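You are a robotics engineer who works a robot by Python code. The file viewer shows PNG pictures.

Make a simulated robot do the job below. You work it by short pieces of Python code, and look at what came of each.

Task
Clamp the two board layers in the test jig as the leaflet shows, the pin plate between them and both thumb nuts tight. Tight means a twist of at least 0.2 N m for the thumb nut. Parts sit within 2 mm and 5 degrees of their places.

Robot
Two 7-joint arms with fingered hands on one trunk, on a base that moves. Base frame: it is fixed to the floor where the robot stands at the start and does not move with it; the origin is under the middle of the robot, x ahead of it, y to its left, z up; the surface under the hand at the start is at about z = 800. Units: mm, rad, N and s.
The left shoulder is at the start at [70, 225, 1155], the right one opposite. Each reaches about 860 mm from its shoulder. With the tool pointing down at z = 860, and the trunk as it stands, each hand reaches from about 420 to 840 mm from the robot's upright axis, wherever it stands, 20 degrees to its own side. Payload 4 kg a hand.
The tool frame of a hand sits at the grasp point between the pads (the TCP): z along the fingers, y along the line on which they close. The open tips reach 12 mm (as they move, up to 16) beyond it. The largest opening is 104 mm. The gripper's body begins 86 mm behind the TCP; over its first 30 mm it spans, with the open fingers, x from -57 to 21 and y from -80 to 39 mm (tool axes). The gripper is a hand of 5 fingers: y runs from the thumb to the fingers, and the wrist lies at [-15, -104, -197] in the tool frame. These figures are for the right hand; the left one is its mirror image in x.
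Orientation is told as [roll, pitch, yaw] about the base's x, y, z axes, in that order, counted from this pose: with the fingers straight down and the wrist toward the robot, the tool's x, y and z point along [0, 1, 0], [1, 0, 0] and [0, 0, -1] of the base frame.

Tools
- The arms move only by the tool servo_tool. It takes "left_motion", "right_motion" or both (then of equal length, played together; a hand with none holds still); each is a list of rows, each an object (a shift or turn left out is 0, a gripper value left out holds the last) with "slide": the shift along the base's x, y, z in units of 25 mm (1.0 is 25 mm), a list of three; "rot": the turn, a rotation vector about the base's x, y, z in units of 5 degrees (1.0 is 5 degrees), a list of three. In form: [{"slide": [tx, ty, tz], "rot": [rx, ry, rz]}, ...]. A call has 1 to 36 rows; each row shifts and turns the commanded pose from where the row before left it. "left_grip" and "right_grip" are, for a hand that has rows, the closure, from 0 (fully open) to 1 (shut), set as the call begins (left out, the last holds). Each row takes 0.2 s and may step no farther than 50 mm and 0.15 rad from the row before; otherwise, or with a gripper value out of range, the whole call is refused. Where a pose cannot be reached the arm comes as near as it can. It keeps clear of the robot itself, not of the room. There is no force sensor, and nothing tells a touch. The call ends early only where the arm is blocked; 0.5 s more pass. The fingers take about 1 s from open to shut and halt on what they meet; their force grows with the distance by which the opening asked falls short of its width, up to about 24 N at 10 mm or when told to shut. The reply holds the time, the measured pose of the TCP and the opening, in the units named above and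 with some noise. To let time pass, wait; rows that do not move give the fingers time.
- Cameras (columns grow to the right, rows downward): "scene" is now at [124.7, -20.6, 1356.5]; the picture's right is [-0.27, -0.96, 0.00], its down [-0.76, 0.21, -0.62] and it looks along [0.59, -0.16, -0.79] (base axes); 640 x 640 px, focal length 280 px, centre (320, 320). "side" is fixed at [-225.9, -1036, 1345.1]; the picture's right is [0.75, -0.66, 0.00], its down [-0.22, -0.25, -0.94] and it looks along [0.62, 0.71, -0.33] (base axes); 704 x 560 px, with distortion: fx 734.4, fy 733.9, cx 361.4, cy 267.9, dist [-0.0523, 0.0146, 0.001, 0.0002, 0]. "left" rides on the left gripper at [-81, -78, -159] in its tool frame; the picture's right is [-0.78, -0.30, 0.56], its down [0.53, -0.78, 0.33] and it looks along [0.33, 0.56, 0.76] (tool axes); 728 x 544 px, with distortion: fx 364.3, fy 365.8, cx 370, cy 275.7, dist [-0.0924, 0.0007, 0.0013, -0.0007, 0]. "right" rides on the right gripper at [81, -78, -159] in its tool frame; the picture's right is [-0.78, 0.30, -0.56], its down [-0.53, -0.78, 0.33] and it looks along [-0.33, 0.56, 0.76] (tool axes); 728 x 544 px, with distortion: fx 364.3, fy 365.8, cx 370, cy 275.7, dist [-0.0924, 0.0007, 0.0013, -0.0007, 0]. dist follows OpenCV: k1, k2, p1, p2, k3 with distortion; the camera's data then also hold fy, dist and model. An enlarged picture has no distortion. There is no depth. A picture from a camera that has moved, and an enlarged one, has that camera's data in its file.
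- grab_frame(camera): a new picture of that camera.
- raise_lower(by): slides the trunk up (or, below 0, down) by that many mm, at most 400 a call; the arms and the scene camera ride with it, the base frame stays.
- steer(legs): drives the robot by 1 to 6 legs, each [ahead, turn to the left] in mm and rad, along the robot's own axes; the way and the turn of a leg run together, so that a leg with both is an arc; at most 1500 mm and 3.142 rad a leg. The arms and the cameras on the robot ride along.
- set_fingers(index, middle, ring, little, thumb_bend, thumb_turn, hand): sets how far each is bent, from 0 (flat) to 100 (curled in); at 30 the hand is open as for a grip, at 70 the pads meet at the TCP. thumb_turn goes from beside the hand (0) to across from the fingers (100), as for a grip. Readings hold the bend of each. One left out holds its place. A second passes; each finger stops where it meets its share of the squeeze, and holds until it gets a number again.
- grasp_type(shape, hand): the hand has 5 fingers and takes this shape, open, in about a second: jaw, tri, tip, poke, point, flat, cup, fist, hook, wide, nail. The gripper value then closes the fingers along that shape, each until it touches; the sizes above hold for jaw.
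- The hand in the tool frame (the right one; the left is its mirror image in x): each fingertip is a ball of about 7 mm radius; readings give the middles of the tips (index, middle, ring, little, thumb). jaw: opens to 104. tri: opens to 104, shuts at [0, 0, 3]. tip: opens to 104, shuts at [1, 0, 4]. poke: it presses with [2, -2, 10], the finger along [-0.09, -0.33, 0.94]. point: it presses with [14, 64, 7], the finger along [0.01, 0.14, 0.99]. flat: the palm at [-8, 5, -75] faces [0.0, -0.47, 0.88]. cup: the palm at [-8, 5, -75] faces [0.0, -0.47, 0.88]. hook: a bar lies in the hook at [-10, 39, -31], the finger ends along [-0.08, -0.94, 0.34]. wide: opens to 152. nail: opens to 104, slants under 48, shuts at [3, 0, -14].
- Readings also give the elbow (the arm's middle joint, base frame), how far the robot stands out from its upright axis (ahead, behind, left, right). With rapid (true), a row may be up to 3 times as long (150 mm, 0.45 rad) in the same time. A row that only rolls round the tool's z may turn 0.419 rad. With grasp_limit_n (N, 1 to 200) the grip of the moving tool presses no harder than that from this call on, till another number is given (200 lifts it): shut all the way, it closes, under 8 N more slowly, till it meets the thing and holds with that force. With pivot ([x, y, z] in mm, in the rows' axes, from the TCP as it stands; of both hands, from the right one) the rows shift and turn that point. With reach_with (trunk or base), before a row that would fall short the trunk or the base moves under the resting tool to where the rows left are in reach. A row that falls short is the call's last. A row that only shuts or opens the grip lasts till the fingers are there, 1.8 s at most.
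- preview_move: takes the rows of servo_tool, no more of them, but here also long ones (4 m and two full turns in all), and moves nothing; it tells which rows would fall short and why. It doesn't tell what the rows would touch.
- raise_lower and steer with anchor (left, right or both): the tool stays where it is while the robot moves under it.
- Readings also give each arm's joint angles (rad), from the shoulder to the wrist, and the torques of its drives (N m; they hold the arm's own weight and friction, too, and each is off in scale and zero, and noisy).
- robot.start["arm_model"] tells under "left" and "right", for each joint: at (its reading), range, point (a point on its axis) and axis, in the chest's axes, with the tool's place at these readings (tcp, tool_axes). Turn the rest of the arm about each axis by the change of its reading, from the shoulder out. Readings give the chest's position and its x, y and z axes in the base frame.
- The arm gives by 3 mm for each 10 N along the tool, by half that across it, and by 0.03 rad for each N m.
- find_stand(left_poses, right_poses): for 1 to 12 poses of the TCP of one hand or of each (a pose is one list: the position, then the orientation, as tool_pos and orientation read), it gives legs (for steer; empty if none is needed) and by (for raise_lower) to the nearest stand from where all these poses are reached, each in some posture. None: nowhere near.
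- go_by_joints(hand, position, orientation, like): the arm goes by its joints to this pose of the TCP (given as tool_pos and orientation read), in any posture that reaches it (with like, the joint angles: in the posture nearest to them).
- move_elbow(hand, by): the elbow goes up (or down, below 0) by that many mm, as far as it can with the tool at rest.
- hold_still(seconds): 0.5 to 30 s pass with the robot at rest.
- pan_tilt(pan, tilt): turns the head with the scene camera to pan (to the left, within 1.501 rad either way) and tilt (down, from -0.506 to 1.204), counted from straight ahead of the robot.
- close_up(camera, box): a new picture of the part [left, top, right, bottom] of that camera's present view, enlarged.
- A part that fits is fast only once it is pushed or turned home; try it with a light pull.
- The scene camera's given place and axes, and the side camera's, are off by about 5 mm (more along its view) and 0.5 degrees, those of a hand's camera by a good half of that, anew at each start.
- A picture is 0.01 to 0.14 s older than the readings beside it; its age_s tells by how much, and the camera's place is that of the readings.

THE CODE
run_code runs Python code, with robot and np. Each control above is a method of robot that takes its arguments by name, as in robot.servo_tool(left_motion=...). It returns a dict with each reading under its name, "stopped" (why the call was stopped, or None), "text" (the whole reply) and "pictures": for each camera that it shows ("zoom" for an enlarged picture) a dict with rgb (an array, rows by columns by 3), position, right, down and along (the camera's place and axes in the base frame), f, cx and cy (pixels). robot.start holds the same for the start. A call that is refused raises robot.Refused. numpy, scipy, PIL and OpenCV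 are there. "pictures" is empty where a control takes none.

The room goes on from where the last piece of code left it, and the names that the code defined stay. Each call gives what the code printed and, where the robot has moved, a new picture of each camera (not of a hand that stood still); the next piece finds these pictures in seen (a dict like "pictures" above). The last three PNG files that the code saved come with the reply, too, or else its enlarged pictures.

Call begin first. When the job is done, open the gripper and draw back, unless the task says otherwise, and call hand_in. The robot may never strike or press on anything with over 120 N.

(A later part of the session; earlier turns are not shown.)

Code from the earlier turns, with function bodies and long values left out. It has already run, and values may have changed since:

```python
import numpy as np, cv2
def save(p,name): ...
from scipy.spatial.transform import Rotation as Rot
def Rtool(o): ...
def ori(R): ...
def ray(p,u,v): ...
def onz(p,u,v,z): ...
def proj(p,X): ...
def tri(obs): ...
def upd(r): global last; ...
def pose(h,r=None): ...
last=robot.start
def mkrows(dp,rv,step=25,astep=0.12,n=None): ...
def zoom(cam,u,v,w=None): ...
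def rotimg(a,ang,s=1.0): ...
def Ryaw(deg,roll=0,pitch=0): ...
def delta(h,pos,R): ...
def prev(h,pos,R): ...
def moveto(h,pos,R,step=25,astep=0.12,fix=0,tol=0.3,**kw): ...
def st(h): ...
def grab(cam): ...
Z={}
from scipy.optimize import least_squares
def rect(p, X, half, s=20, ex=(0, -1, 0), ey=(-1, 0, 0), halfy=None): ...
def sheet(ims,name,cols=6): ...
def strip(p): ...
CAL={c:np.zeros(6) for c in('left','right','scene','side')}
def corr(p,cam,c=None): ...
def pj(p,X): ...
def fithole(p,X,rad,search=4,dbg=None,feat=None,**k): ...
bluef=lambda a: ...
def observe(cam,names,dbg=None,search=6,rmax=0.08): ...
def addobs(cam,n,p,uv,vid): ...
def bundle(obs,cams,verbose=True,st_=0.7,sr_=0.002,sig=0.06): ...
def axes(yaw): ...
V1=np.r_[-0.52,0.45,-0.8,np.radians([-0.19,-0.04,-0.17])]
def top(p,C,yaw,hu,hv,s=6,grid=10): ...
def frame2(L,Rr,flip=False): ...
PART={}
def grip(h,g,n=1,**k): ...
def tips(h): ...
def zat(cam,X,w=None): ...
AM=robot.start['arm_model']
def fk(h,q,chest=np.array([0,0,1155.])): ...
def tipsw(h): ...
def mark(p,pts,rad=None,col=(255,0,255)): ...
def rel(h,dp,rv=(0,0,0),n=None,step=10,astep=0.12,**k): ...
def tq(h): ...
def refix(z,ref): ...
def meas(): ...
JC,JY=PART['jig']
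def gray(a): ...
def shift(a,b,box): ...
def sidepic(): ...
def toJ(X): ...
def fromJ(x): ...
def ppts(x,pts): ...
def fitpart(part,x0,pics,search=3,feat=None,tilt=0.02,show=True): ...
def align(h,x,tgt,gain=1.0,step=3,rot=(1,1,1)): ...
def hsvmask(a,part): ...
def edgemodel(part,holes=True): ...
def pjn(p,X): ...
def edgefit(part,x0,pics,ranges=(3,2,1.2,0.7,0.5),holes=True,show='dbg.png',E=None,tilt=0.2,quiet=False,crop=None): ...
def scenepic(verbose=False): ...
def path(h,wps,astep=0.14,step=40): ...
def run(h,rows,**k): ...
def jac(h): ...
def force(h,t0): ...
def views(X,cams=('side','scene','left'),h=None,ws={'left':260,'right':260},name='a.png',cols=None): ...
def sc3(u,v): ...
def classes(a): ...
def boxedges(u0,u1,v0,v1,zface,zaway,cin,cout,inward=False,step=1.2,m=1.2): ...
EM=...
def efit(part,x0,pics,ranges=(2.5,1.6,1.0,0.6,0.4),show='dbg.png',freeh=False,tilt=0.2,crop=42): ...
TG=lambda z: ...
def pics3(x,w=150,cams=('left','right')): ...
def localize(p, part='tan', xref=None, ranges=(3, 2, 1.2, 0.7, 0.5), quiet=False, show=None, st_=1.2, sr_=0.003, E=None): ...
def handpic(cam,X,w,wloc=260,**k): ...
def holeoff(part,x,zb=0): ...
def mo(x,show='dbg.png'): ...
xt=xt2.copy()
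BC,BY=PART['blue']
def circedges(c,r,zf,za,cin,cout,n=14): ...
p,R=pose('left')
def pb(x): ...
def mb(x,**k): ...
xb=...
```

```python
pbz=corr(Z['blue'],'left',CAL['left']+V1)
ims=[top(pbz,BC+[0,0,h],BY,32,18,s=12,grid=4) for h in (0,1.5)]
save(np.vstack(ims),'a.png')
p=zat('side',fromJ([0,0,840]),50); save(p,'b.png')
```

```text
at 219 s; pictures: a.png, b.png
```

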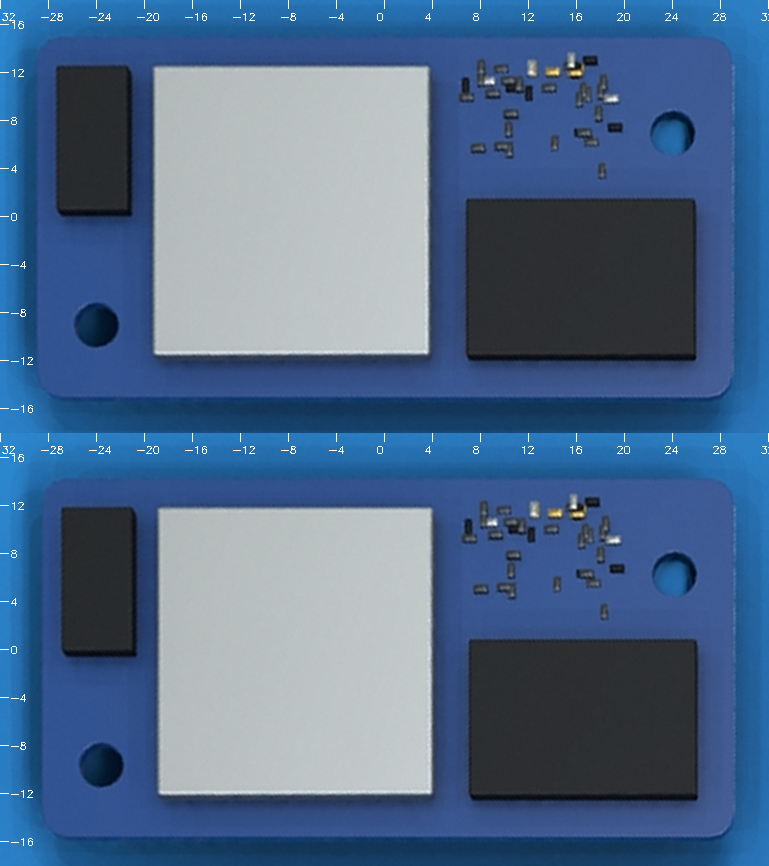

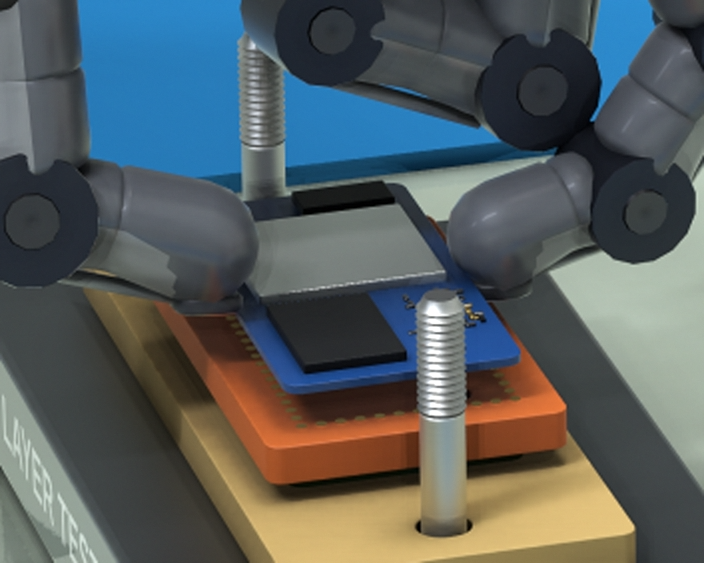

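```python
_classes=classes
def classes(a):
    c=_classes(a)
    h=cv2.cvtColor(cv2.GaussianBlur(a,(0,0),0.8),cv2.COLOR_RGB2HSV).astype(int)
    c['grey']=(h[...,1]<40)&(h[...,2]>60); return c
EM['blue']=(boxedges(-29,29,-15,15,1,0,'blue','notblue',m=2.5)+circedges((-24,-9),1.85,1,0,'blue','notblue')+circedges((24,7),1.85,1,0,'blue','notblue')
   +boxedges(-19,4,-12,12,2,2,'grey','any')+boxedges(7,26,-12,1,0,3,'black','blue'),[0,-1.2,1.3,1.1])
xb=mb(np.r_[xb[:2],839.8,0,0,xb[5]],freeh=True)
```

```text
blue n [132, 147, 186] inl 0.85 pos [  0.63  -0.65 840.18] rot [0.31 0.73 0.53] holes [ -0.07  -0.22 840.43] [ -0.12  -0.06 839.91] [ 0.   -0.86  1.22  1.22]
at 219 s; pictures: dbg.png
```

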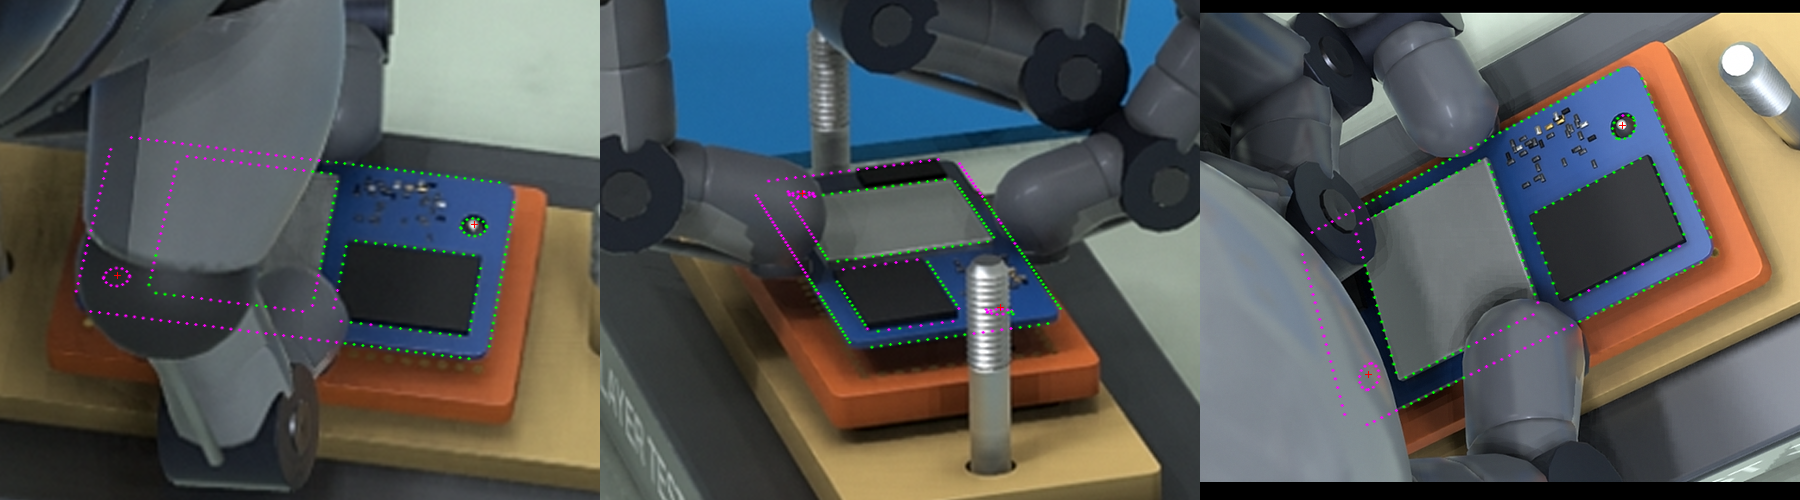

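```python
EM['blue'][1][1:]=[-0.9,1.22,1.2]
t0=tq('left')
for k in range(4):
    rel('left',[0,0,-1.1],n=2); upd(robot.hold_still(seconds=0.5)); xb[2]-=1; xb=mb(xb); f=force('left',t0); print('    F',f)
    if f[2]>1.5 or xb[2]<837.8: break
p=zat('side',fromJ([0,0,840]),50); save(p,'b.png')
```

```text
blue n [131, 146, 180] inl 0.89 pos [  0.84  -0.39 839.07] rot [0.33 0.69 0.48] holes [  0.13   0.07 839.3 ] [  0.09   0.18 838.83] 
    F [ 0.25 -0.25 -0.14]
blue n [129, 145, 185] inl 0.91 pos [  0.39  -0.13 837.69] rot [-1.18  0.97 -0.53] holes [ -0.47   0.76 838.28] [ -0.23   0.01 837.14] 
    F [ 0.26 -0.29 -0.19]
at 221 s; pictures: scene, side, dbg.png, b.png
```

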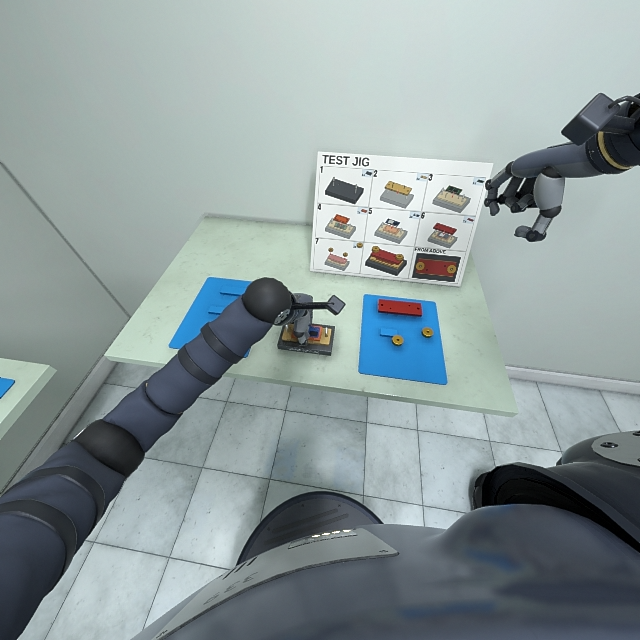

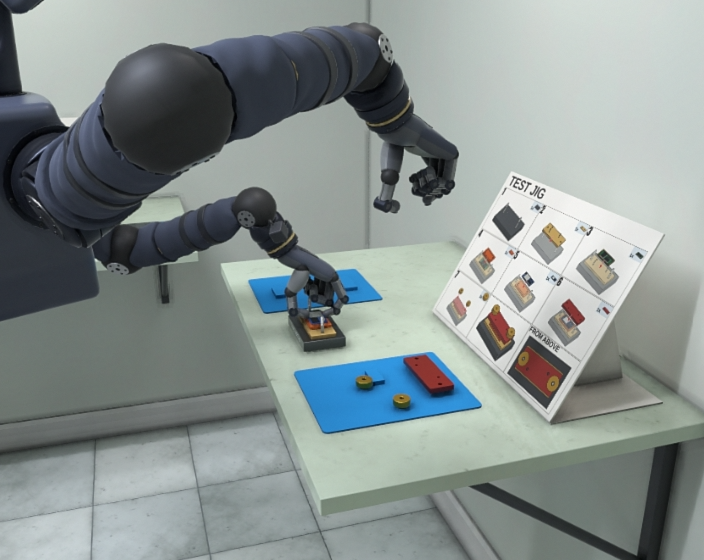

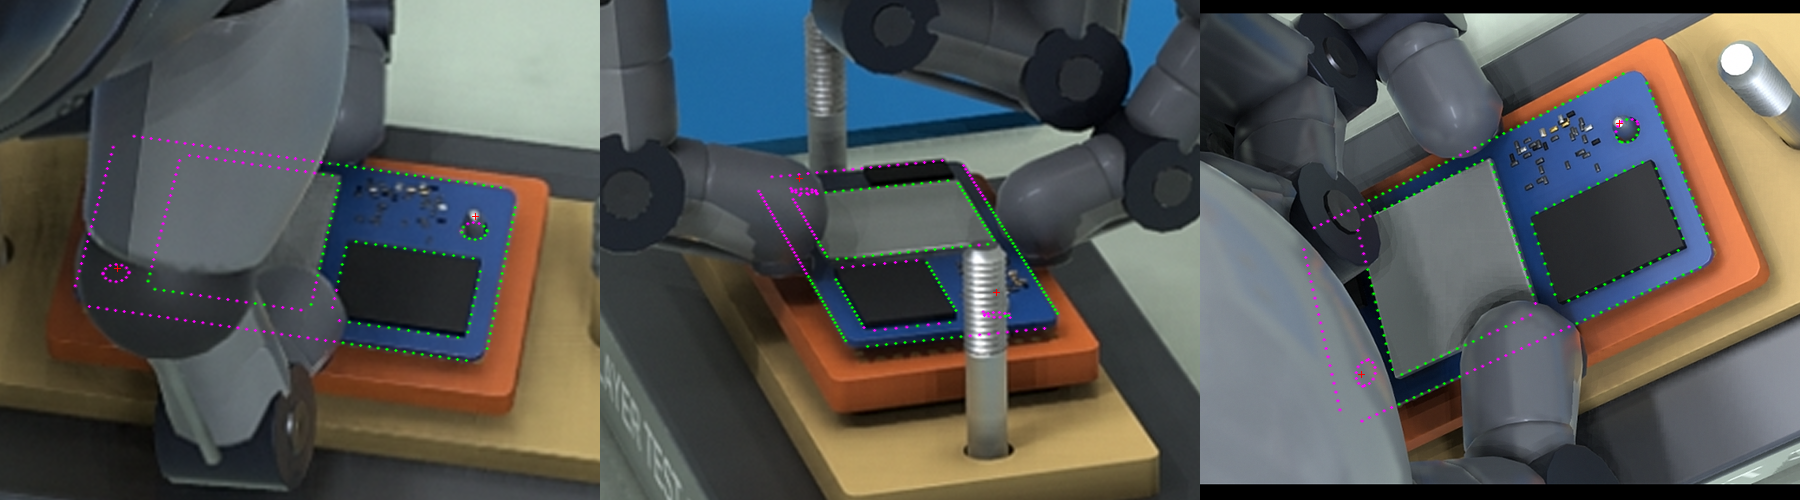

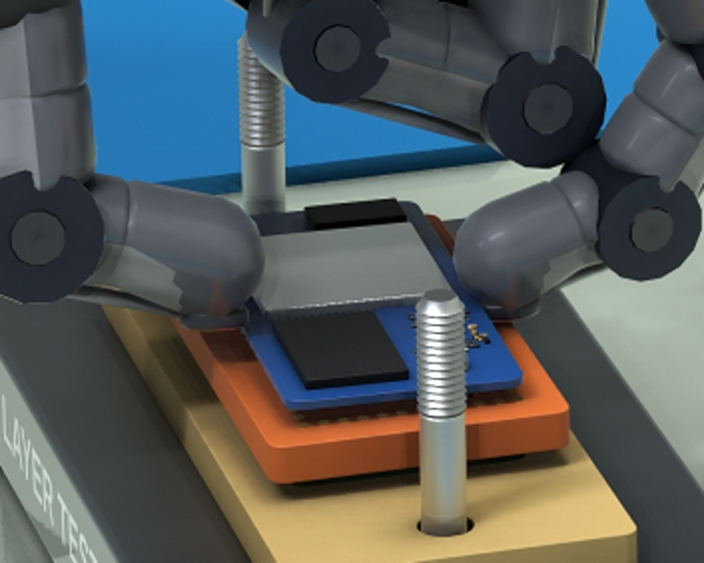

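```python
grip('left',0.62); tips('left'); print(force('left',t0))
rel('left',(0,0,10),step=3); rel('left',(0,0,45),step=12)
moveto('left',[600,60,885],Ryaw(-60)); upd(robot.hold_still(seconds=0.5)); st('left')
xt2=edgefit('tan',xt,[scenepic(),sidepic()],show=None); xt=xt2.copy(); xt[3:5]=0
xb=mb(np.r_[xt[:2],835,0,0,xt[5]])
p=zat('side',fromJ([0,0,835]),60); save(p,'b.png')
```

```text
w 40.1 tips [[-0.3, 27.3, -13.1], [8.7, -5.0, -47.4], [25.1, -7.5, -57.8], [35.4, -7.3, -62.5], [-1.1, -28.5, -14.9]] bend [64.0, 93.0, 96.0, 97.0, 44.0, 100.0]
[ 0.15 -0.33 -0.16]
left [601.4  61.5 886.3] [ -0.29   0.11 -60.22] w 40.1 q [ 0.95  0.4  -0.8   1.46  1.12 -1.32 -0.33] t 227.4
tan n [190, 198] inl 0.85 pos [  0.41  -0.01 826.25] rot [ 0.08  0.03 -0.24] holes [  0.41   0.17 826.27] [  0.41  -0.2  826.23]
blue n [259, 202, 239] inl 0.97 pos [  0.38  -0.3  835.02] rot [-0.21  0.39 -0.08] holes [ -0.01  -0.35 835.22] [ -0.05  -0.22 834.83]
at 227 s; pictures: scene, left, side, dbg.png, b.png
```

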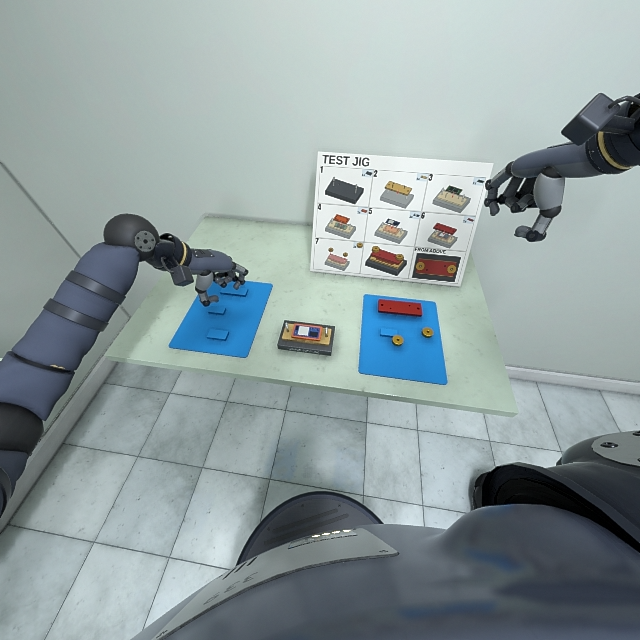

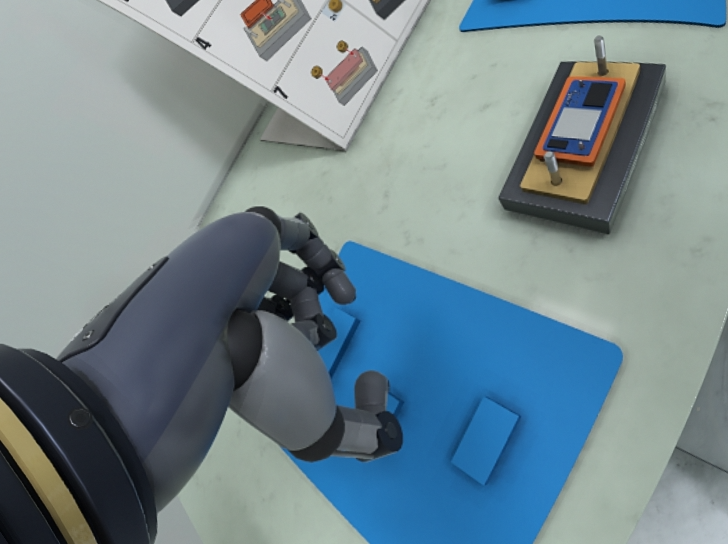

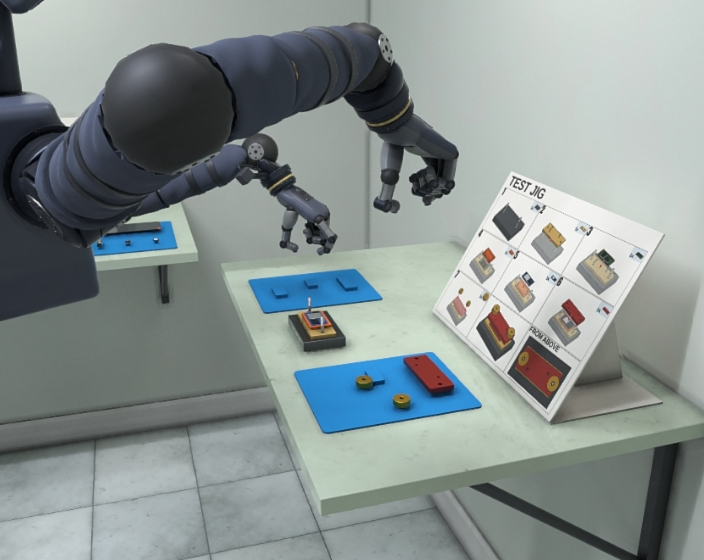

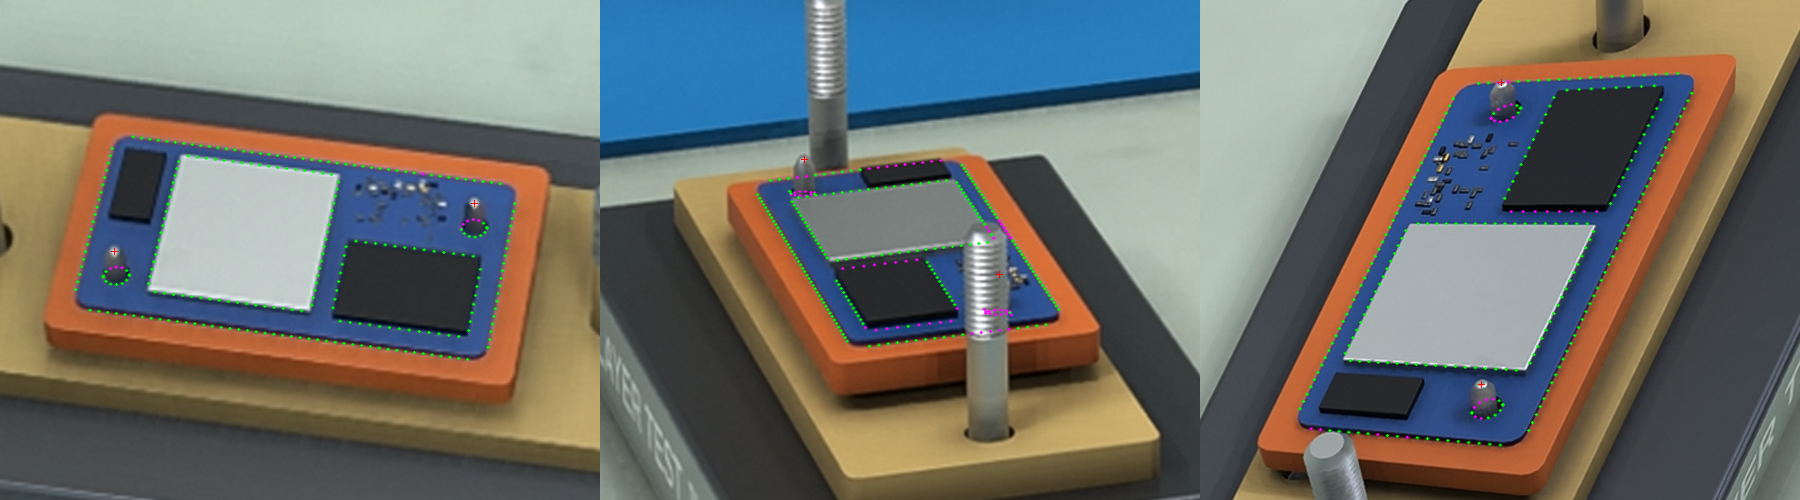

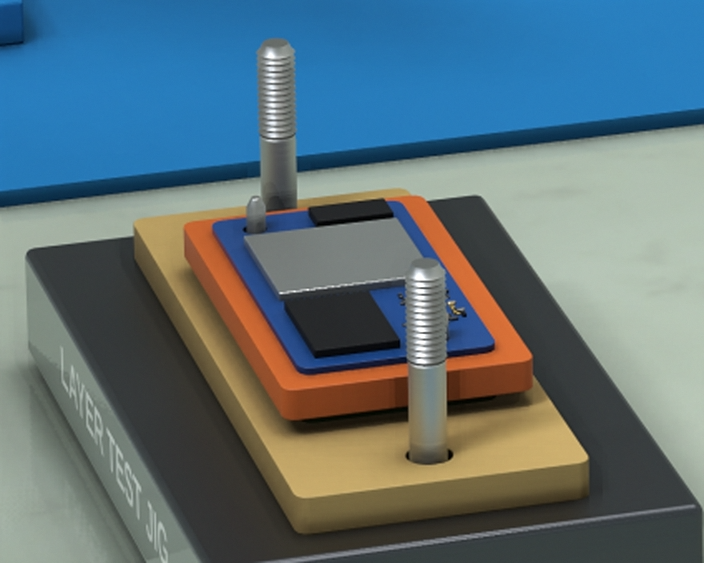

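```python
pl=handpic('left',fromJ([0,0,845]),190); sp=scenepic(); sd=sidepic()
dbg=[];ST={}
for n,uu in(('L',-45),('R',45)):
    o=[]
    for p in (pl,sp,sd):
        X,r,rms,sc=fithole(p,fromJ([uu,0,856.1]),2.05,search=1.0,dbg=dbg); o.append((p,*pj(p,X)[0])); print(n,toJ(X),round(r,2),round(rms,3))
    X,e=tri(o[:2]); print('  ',toJ(X),e); X,e=tri(o); print('  ',toJ(X),e); ST[n]=toJ(X)
sheet(dbg,'dbg.png')
RC,RY=PART['red']; ru,rv_=axes(RY)
upd(robot.grasp_type(shape='tri',hand='right')); grip('right',0.42); tips('right')
moveto('right',RC*[1,1,0]+2.5*rv_+[0,0,900],Ryaw(RY)); st('right')
moveto('right',RC*[1,1,0]+2.5*rv_+[0,0,838],Ryaw(RY),step=10); st('right'); print(last['right_elbow'])
ps=views(RC,cams=('side','scene','right'),h='right')
```

```text
L [-44.84  -0.11 856.1 ] 1.98 0.016
L [-45.2    0.09 856.1 ] 2.03 0.048
L [-45.58  -0.22 856.1 ] 2.46 0.212
   [-45.09  -0.26 856.52] [0.03, 0.03]
   [-45.07  -0.26 856.4 ] [0.03, 0.11, 0.12]
R [ 44.7   -0.29 856.1 ] 1.96 0.018
R [ 44.94   0.05 856.1 ] 2.05 0.032
R [ 44.89   0.05 856.1 ] 2.46 0.153
   [ 44.9   -0.1  856.04] [0.16, 0.16]
   [ 44.9   -0.05 856.06] [0.21, 0.11, 0.1]
   w 61.0 tips [[8.2, 36.9, 4.3], [-9.1, 36.6, 4.1], [-25.0, -6.9, -56.1], [-37.2, -7.6, -61.8], [0.1, -39.1, 3.0]] bend [47.0, 47.0, 95.0, 96.0, 46.0, 99.0]
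right [ 523.8 -346.2  901.5] [ -0.11  -0.29 -22.69] w 61.5 q [-0.83  2.21  0.41  2.05  0.92 -0.86  1.74] t 232.6
right [ 524.  -346.1  837.5] [  0.23  -0.11 -22.8 ] w 61.5 q [-1.04  2.22  0.45  1.99  0.72 -0.83  1.89] t 234.5
[256.5, -482.6, 1247.0]
at 234 s; pictures: scene, right, side, dbg.png, a.png
```

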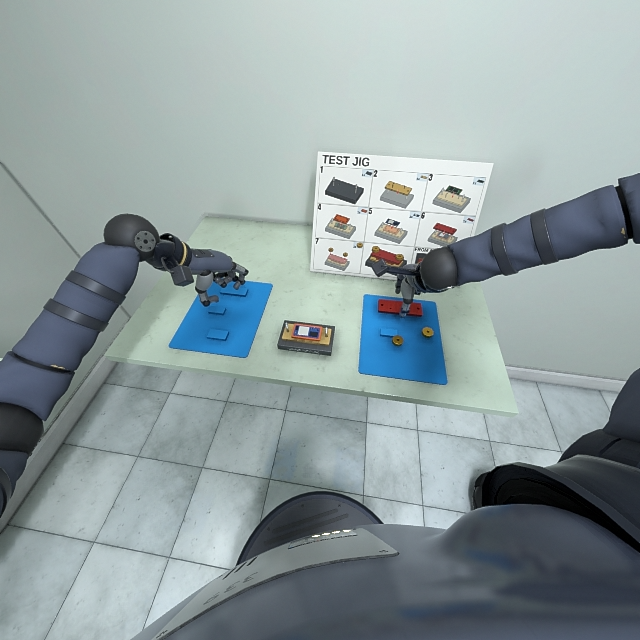

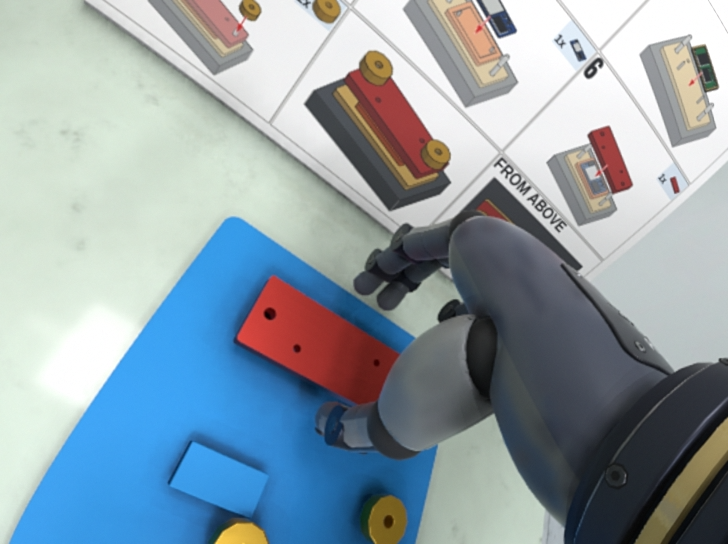

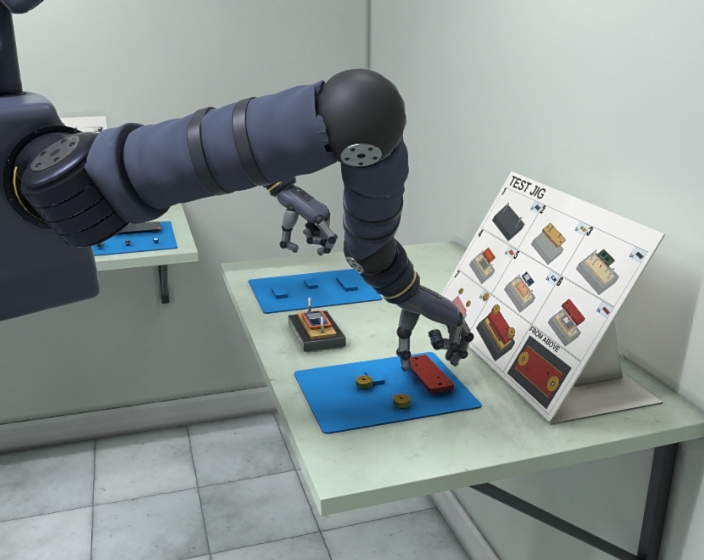

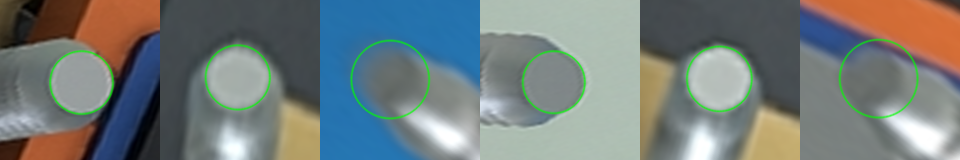

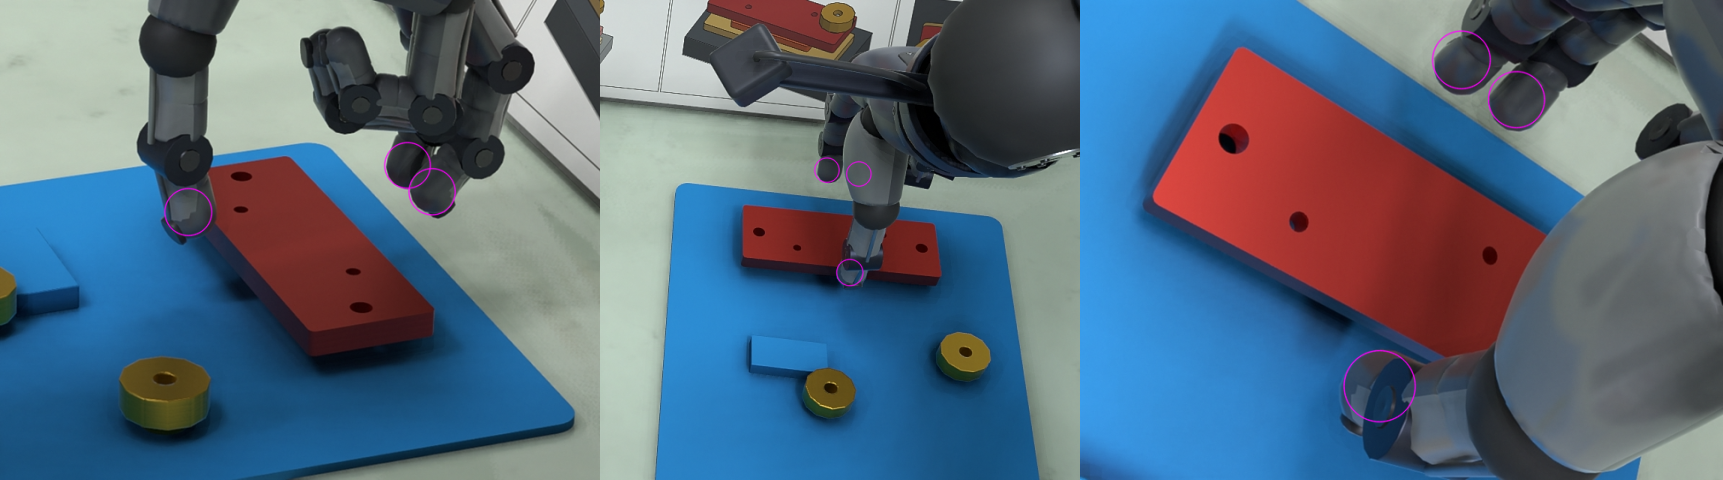

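```python
p,R=pose('right')
g0=RC*[1,1,0]+2.5*rv_
print(robot.preview_move(right_motion=path('right',[(g0+[0,0,819.3],RY),(g0+[0,0,890],RY),(fromJ([0,2.5,890]),JY),(fromJ([0,2.5,844]),JY)],step=None))['text'])
rel('right',g0+[0,0,819.3]-p,step=5); st('right')
grip('right',1.0,grasp_limit_n=12); upd(robot.hold_still(seconds=0.7)); st('right'); tips('right')
rel('right',(0,0,16),step=4); tips('right')
ps=views(RC+[0,0,16],cams=('side','right'))
```

```text
right hand would fall short: row 3, 4 (row 3: joint 1, 2 at its end (1 is at the shoulder); short by 72.0 mm and 0.0 rad; another posture of the arm reaches the last pose; with reach_with the robot looks for a place from which the rows are in reach)
right fingertips at the last pose, as now bent (base frame): [[536.0, -105.0, 840.0], [529.0, -121.0, 840.0], [482.0, -118.0, 899.0], [476.0, -129.0, 906.0], [463.0, -82.0, 841.0]]
right [ 522.7 -345.8  817.7] [  0.23  -0.11 -22.69] w 61.5 q [-1.09  2.26  0.42  1.97  0.66 -0.8   1.98] t 235.6
right [ 522.9 -345.5  817.7] [  0.23  -0.11 -22.69] w 33.8 q [-1.09  2.26  0.42  1.97  0.66 -0.8   1.98] t 238.2
   w 33.8 tips [[8.4, 22.5, 3.8], [-9.4, 22.9, 3.3], [-25.0, -6.4, -65.0], [-36.7, -6.5, -70.4], [1.2, -26.5, 3.4]] bend [58.0, 58.0, 100.0, 100.0, 56.0, 100.0]
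   w 33.8 tips [[8.4, 22.5, 3.8], [-9.4, 22.9, 3.3], [-24.6, -3.6, -66.2], [-36.6, -5.3, -71.2], [1.2, -26.5, 3.4]] bend [58.0, 58.0, 100.0, 100.0, 56.0, 100.0]
at 239 s; pictures: scene, right, side, a.png
```

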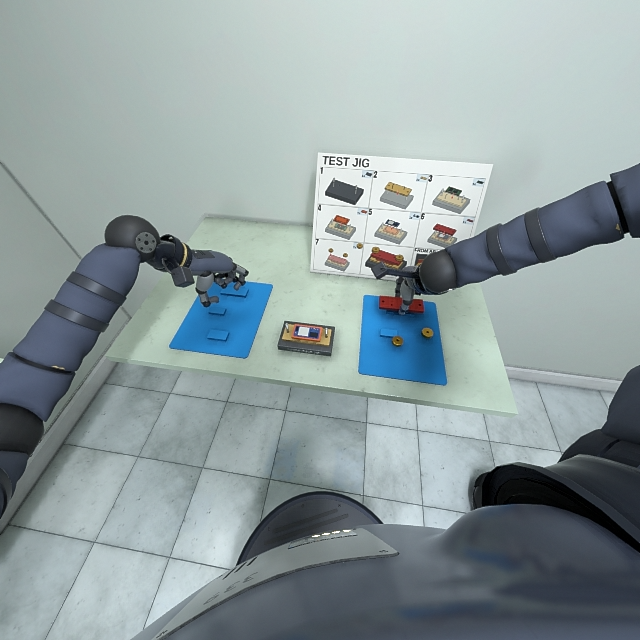

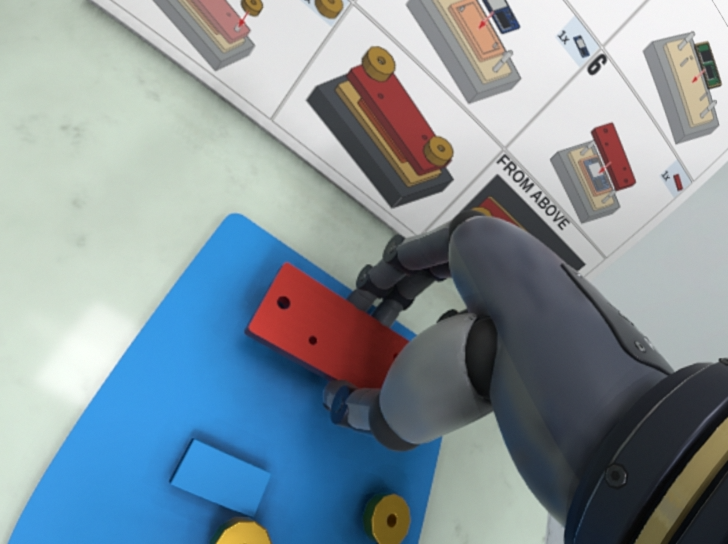

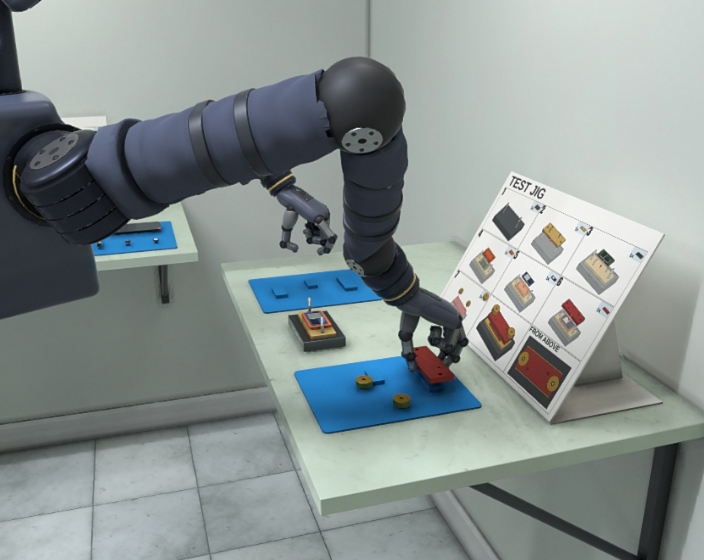

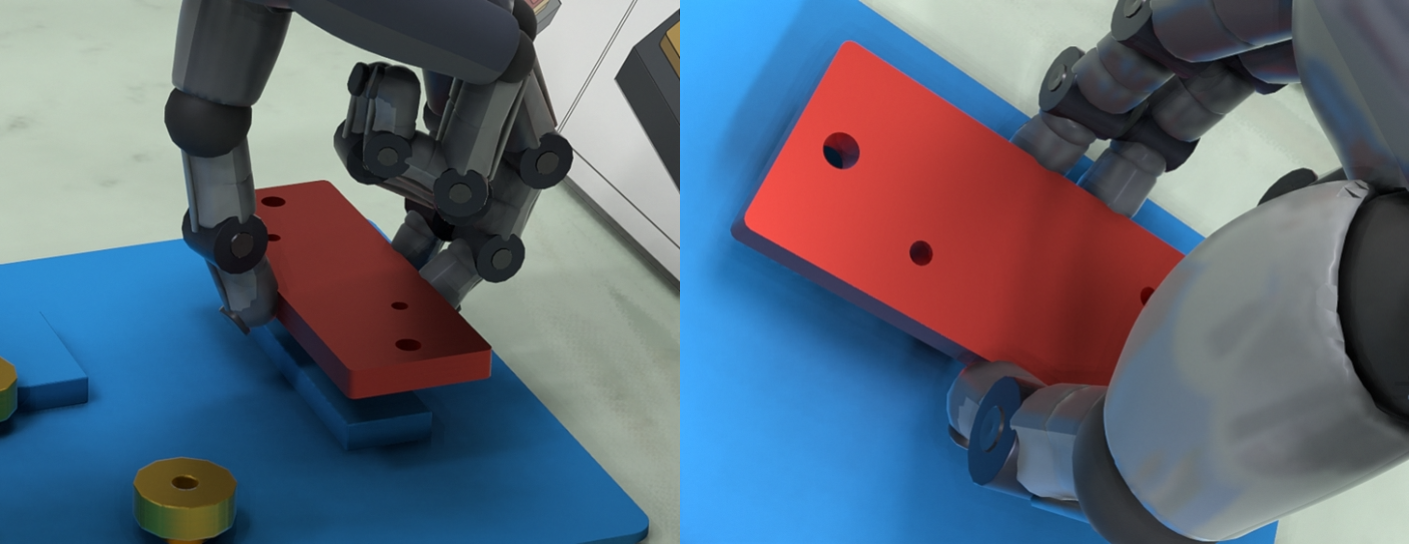

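```python
rel('right',(0,0,55),step=11); st('right')
upd(robot.move_elbow(hand='right',by=-110)); st('right'); print(last['right_elbow']); tips('right')
print(robot.preview_move(right_motion=path('right',[(fromJ([0,2.5,890]),JY),(fromJ([0,2.5,842]),JY)],step=None))['text'])
```

```text
right [ 522.5 -346.   889.9] [  0.23  -0.11 -22.69] w 33.8 q [-0.83  2.26  0.34  2.04  0.87 -0.8   1.82] t 240.7
right [ 522.5 -345.6  889.9] [  0.11  -0.11 -22.8 ] w 33.8 q [-1.17  2.    0.85  2.04  0.86 -1.06  1.55] t 242.0
[213.9, -519.1, 1204.7]
   w 33.8 tips [[8.4, 22.5, 3.8], [-9.4, 22.9, 3.3], [-24.6, -3.6, -66.2], [-36.6, -5.3, -71.2], [1.2, -26.5, 3.4]] bend [58.0, 58.0, 100.0, 100.0, 56.0, 100.0]
right hand would fall short: row 1, 2 (row 1: joint 1, 2 at its end (1 is at the shoulder); short by 71.0 mm and 0.0 rad; another posture of the arm reaches the last pose; with reach_with the robot looks for a place from which the rows are in reach)
right fingertips at the last pose, as now bent (base frame): [[525.0, -100.0, 838.0], [517.0, -116.0, 838.0], [486.0, -120.0, 908.0], [481.0, -130.0, 913.0], [476.0, -87.0, 839.0]]
at 242 s; pictures: scene, right, side
```

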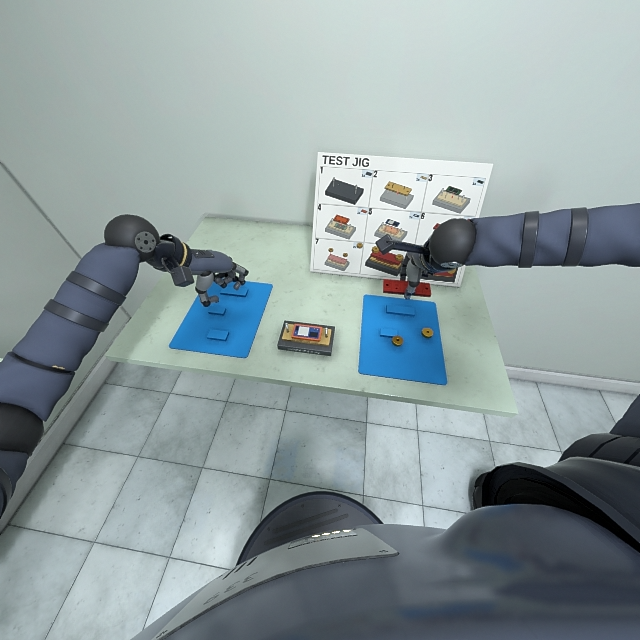

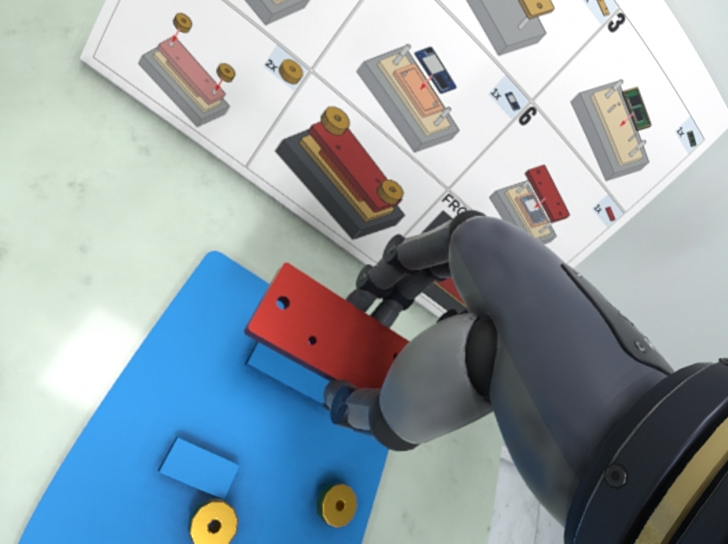

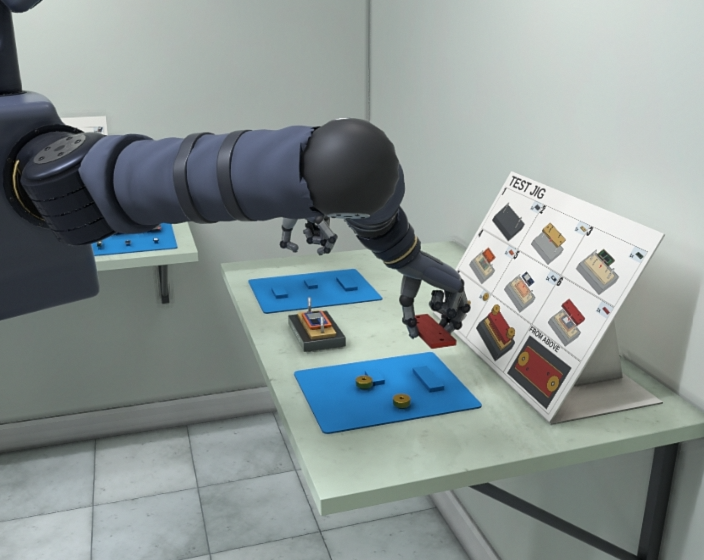

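```python
def ik(h,pos,R,q0,w=0.02):
    rg=np.array(AM[h]['range']); ch=np.array(last['chest position'])
    def res(q):
        p,Rq,_,_=fk(h,q,ch); return np.r_[(p-pos)/100,Rot.from_matrix(Rq@R.T).as_rotvec(),(q-q0)*w]
    s=least_squares(res,np.clip(q0,rg[:,0]+.03,rg[:,1]-.03),bounds=(rg[:,0]+.02,rg[:,1]-.02)); return s.x,np.linalg.norm(s.fun[:6])
print(prev('right',[450,-380,980],Ryaw(-10)))
moveto('right',[450,-380,980],Ryaw(-10),step=15,astep=0.08); st('right'); print(last['right_elbow']); tips('right')
q0=np.array(last['right_joint angles'])
for pos,yaw in [([450,-380,980],-10),([450,-330,980],-10),([460,-280,960],-15)]:
    q1,e=ik('right',np.array(pos,float),Ryaw(yaw),np.array([0.5,1.2,-0.5,2.25,0.9,-1.5,1.1]))
    print(pos,q1,e)
    for s in np.linspace(0,1,6):
        p,Rq,pts,_=fk('right',q0+(q1-q0)*s); print('    ',p,np.degrees(ori(Rq)),pts[3])
```

```text
every row is in reach
right fingertips at the last pose, as now bent (base frame): [[475.0, -376.0, 976.0], [472.0, -393.0, 976.0], [442.0, -404.0, 1046.0], [439.0, -416.0, 1051.0], [424.0, -375.0, 977.0]]
right [ 450.8 -381.8  980.2] [ 0.06 -0.06 -9.8 ] w 33.8 q [-0.58  1.57  0.65  2.24  1.11 -1.21  0.92] t 244.3
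[91.5, -554.8, 1157.4]
   w 33.8 tips [[8.4, 22.5, 3.8], [-9.4, 22.9, 3.3], [-24.6, -3.6, -66.2], [-36.6, -5.3, -71.2], [1.2, -26.5, 3.4]] bend [58.0, 58.0, 100.0, 100.0, 56.0, 100.0]
[450, -380, 980] [ 0.53  1.56 -0.45  2.24  1.11 -1.22  0.93] 0.0006082312655784322
     [ 450.02 -381.18  977.1 ] [ 0.06 -0.06 -9.83] [  89.41 -554.94 1156.06]
     [ 449.76 -381.35  977.16] [ 0.06 -0.04 -9.96] [  89.32 -554.95 1155.44]
     [ 449.64 -381.17  977.21] [  0.07  -0.02 -10.05] [  89.5  -554.94 1154.79]
     [ 449.65 -380.7   977.29] [  0.07  -0.   -10.08] [  89.98 -554.91 1154.19]
     [ 449.78 -380.    977.44] [  0.04   0.01 -10.07] [  90.71 -554.87 1153.74]
     [ 450.01 -379.18  977.7 ] [ -0.02   0.01 -10.02] [  91.66 -554.8  1153.51]
[450, -330, 980] [ 0.59  1.3  -0.41  2.32  0.99 -1.52  0.98] 9.27257203185681e-05
     [ 450.02 -381.18  977.1 ] [ 0.06 -0.06 -9.83] [  89.41 -554.94 1156.06]
     [ 442.86 -386.87  974.49] [  0.26   0.28 -12.35] [  83.47 -554.88 1139.64]
     [ 439.55 -382.62  971.37] [  0.81   0.65 -13.59] [  85.66 -553.43 1121.42]
     [ 440.26 -369.95  969.81] [  1.24   0.87 -13.5 ] [  96.24 -550.55 1104.39]
     [ 444.2  -351.18  971.58] [  1.11   0.7  -12.22] [ 114.49 -546.26 1091.5 ]
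     [ 450.  -329.2  977.7] [ -0.  -0. -10.] [ 138.76 -540.64 1085.33]
[460, -280, 960] [ 0.71  1.05 -0.58  2.34  0.78 -1.75  1.13] 0.0003440447832849395
     [ 450.02 -381.18  977.1 ] [ 0.06 -0.06 -9.83] [  89.41 -554.94 1156.06]
     [ 436.88 -394.52  963.  ] [  0.62   1.2  -15.82] [  78.72 -553.9  1123.6 ]
     [ 432.49 -385.4   948.87] [  1.78   2.54 -19.1 ] [  85.49 -548.31 1088.21]
     [ 437.17 -358.53  940.87] [  2.6    3.25 -19.67] [ 109.72 -538.19 1057.26]
     [ 447.79 -320.65  943.39] [  2.24   2.59 -18.04] [ 148.58 -523.73 1037.58]
     [ 460.   -279.21  957.7 ] [  0.02  -0.   -14.99] [ 196.81 -505.31 1034.44]
at 244 s; pictures: scene, right, side
```

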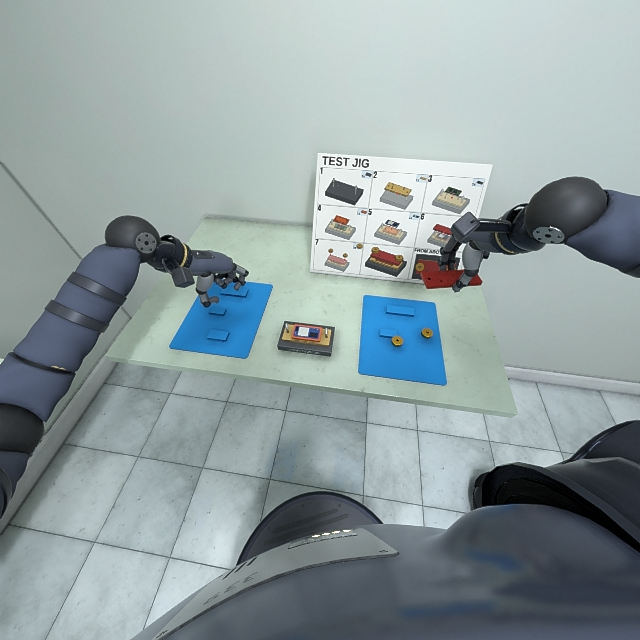

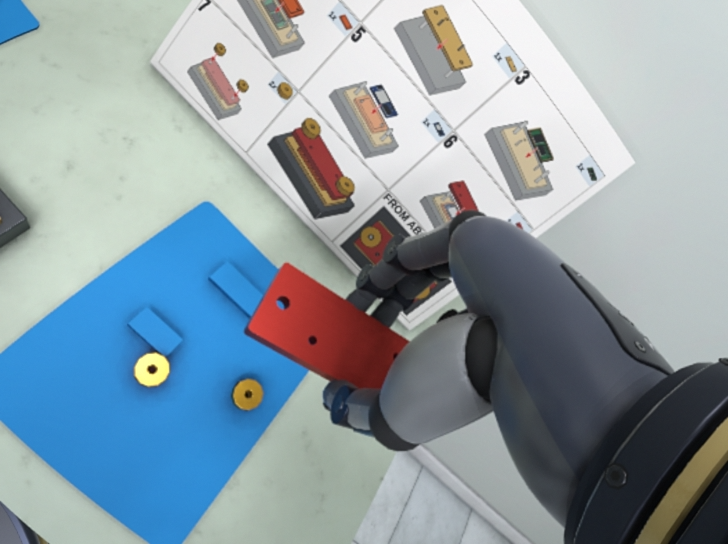

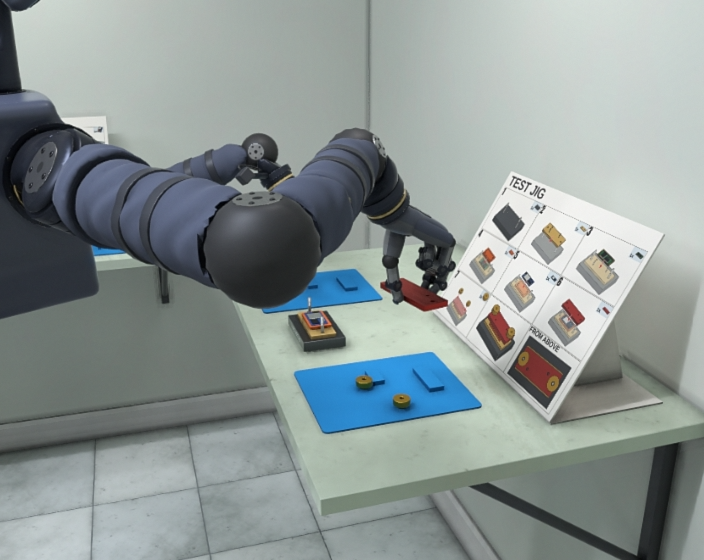

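```python
q1,e=ik('right',np.array([450,-330,980.]),Ryaw(-10),np.array([1.2,1.3,-1.0,2.3,1.0,-1.4,1.0])); print(q1,e)
dev=[fk('right',q0+(q1-q0)*s)[0] for s in np.linspace(0,1,6)]; print(np.array(dev))
upd(robot.go_by_joints(hand='right',position=[450,-330,980],orientation=[0,0,float(np.radians(-10))],like=[float(a) for a in q1])); st('right'); tips('right')
rows=path('right',[(fromJ([0,2.5,900]),JY)],step=20)
t=robot.preview_move(right_motion=rows+mkrows([0,0,-58],[0,0,0]))['text']; print(t)
if t.startswith('every'):
    run('right',rows); rel('right',[0,0,-22],step=6); upd(robot.hold_still(seconds=0.5)); st('right'); print(last['right_elbow'])
    p,R=pose('right'); xr=np.r_[toJ(p+R@[-1,-2,-1.6]),0,0,0]
    def pr(x): return [handpic('left',fromJ(x[:3]),230),handpic('right',fromJ(x[:3]),260),scenepic()]
    QUIET=False
    xr=edgefit('red',xr,pr(xr),ranges=(4,3,2,1.2,.7,.4))
```

```text
[ 1.14  1.43 -1.04  2.32  1.04 -1.37  1.07] 9.261042983783695e-05
[[ 450.02 -381.18  977.1 ]
 [ 445.5  -379.54  974.15]
 [ 444.   -370.63  971.43]
 [ 445.04 -356.79  970.57]
 [ 447.46 -341.59  972.58]
 [ 450.   -329.2   977.7 ]]
right [ 450.3 -330.2  979.4] [ 0.   -0.06 -9.91] w 33.6 q [-1.18  1.7   1.31  2.31  1.12 -1.31  1.1 ] t 248.5
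   w 33.6 tips [[7.9, 23.9, 4.1], [-7.7, 23.6, 4.1], [-24.6, -3.6, -66.2], [-36.6, -5.3, -71.2], [1.2, -26.5, 3.4]] bend [58.0, 58.0, 100.0, 100.0, 55.0, 100.0]
right hand would fall short: row 11, 12, 13, 14, 15, 16 (row 11: joint 1, 2 at its end (1 is at the shoulder); short by 6.0 mm and 0.0 rad; another posture of the arm reaches the last pose; with reach_with the robot looks for a place from which the rows are in reach)
right fingertips at the last pose, as now bent (base frame): [[524.0, -99.0, 839.0], [517.0, -114.0, 839.0], [486.0, -119.0, 909.0], [480.0, -129.0, 914.0], [475.0, -85.0, 840.0]]
at 249 s; pictures: scene, right, side
```

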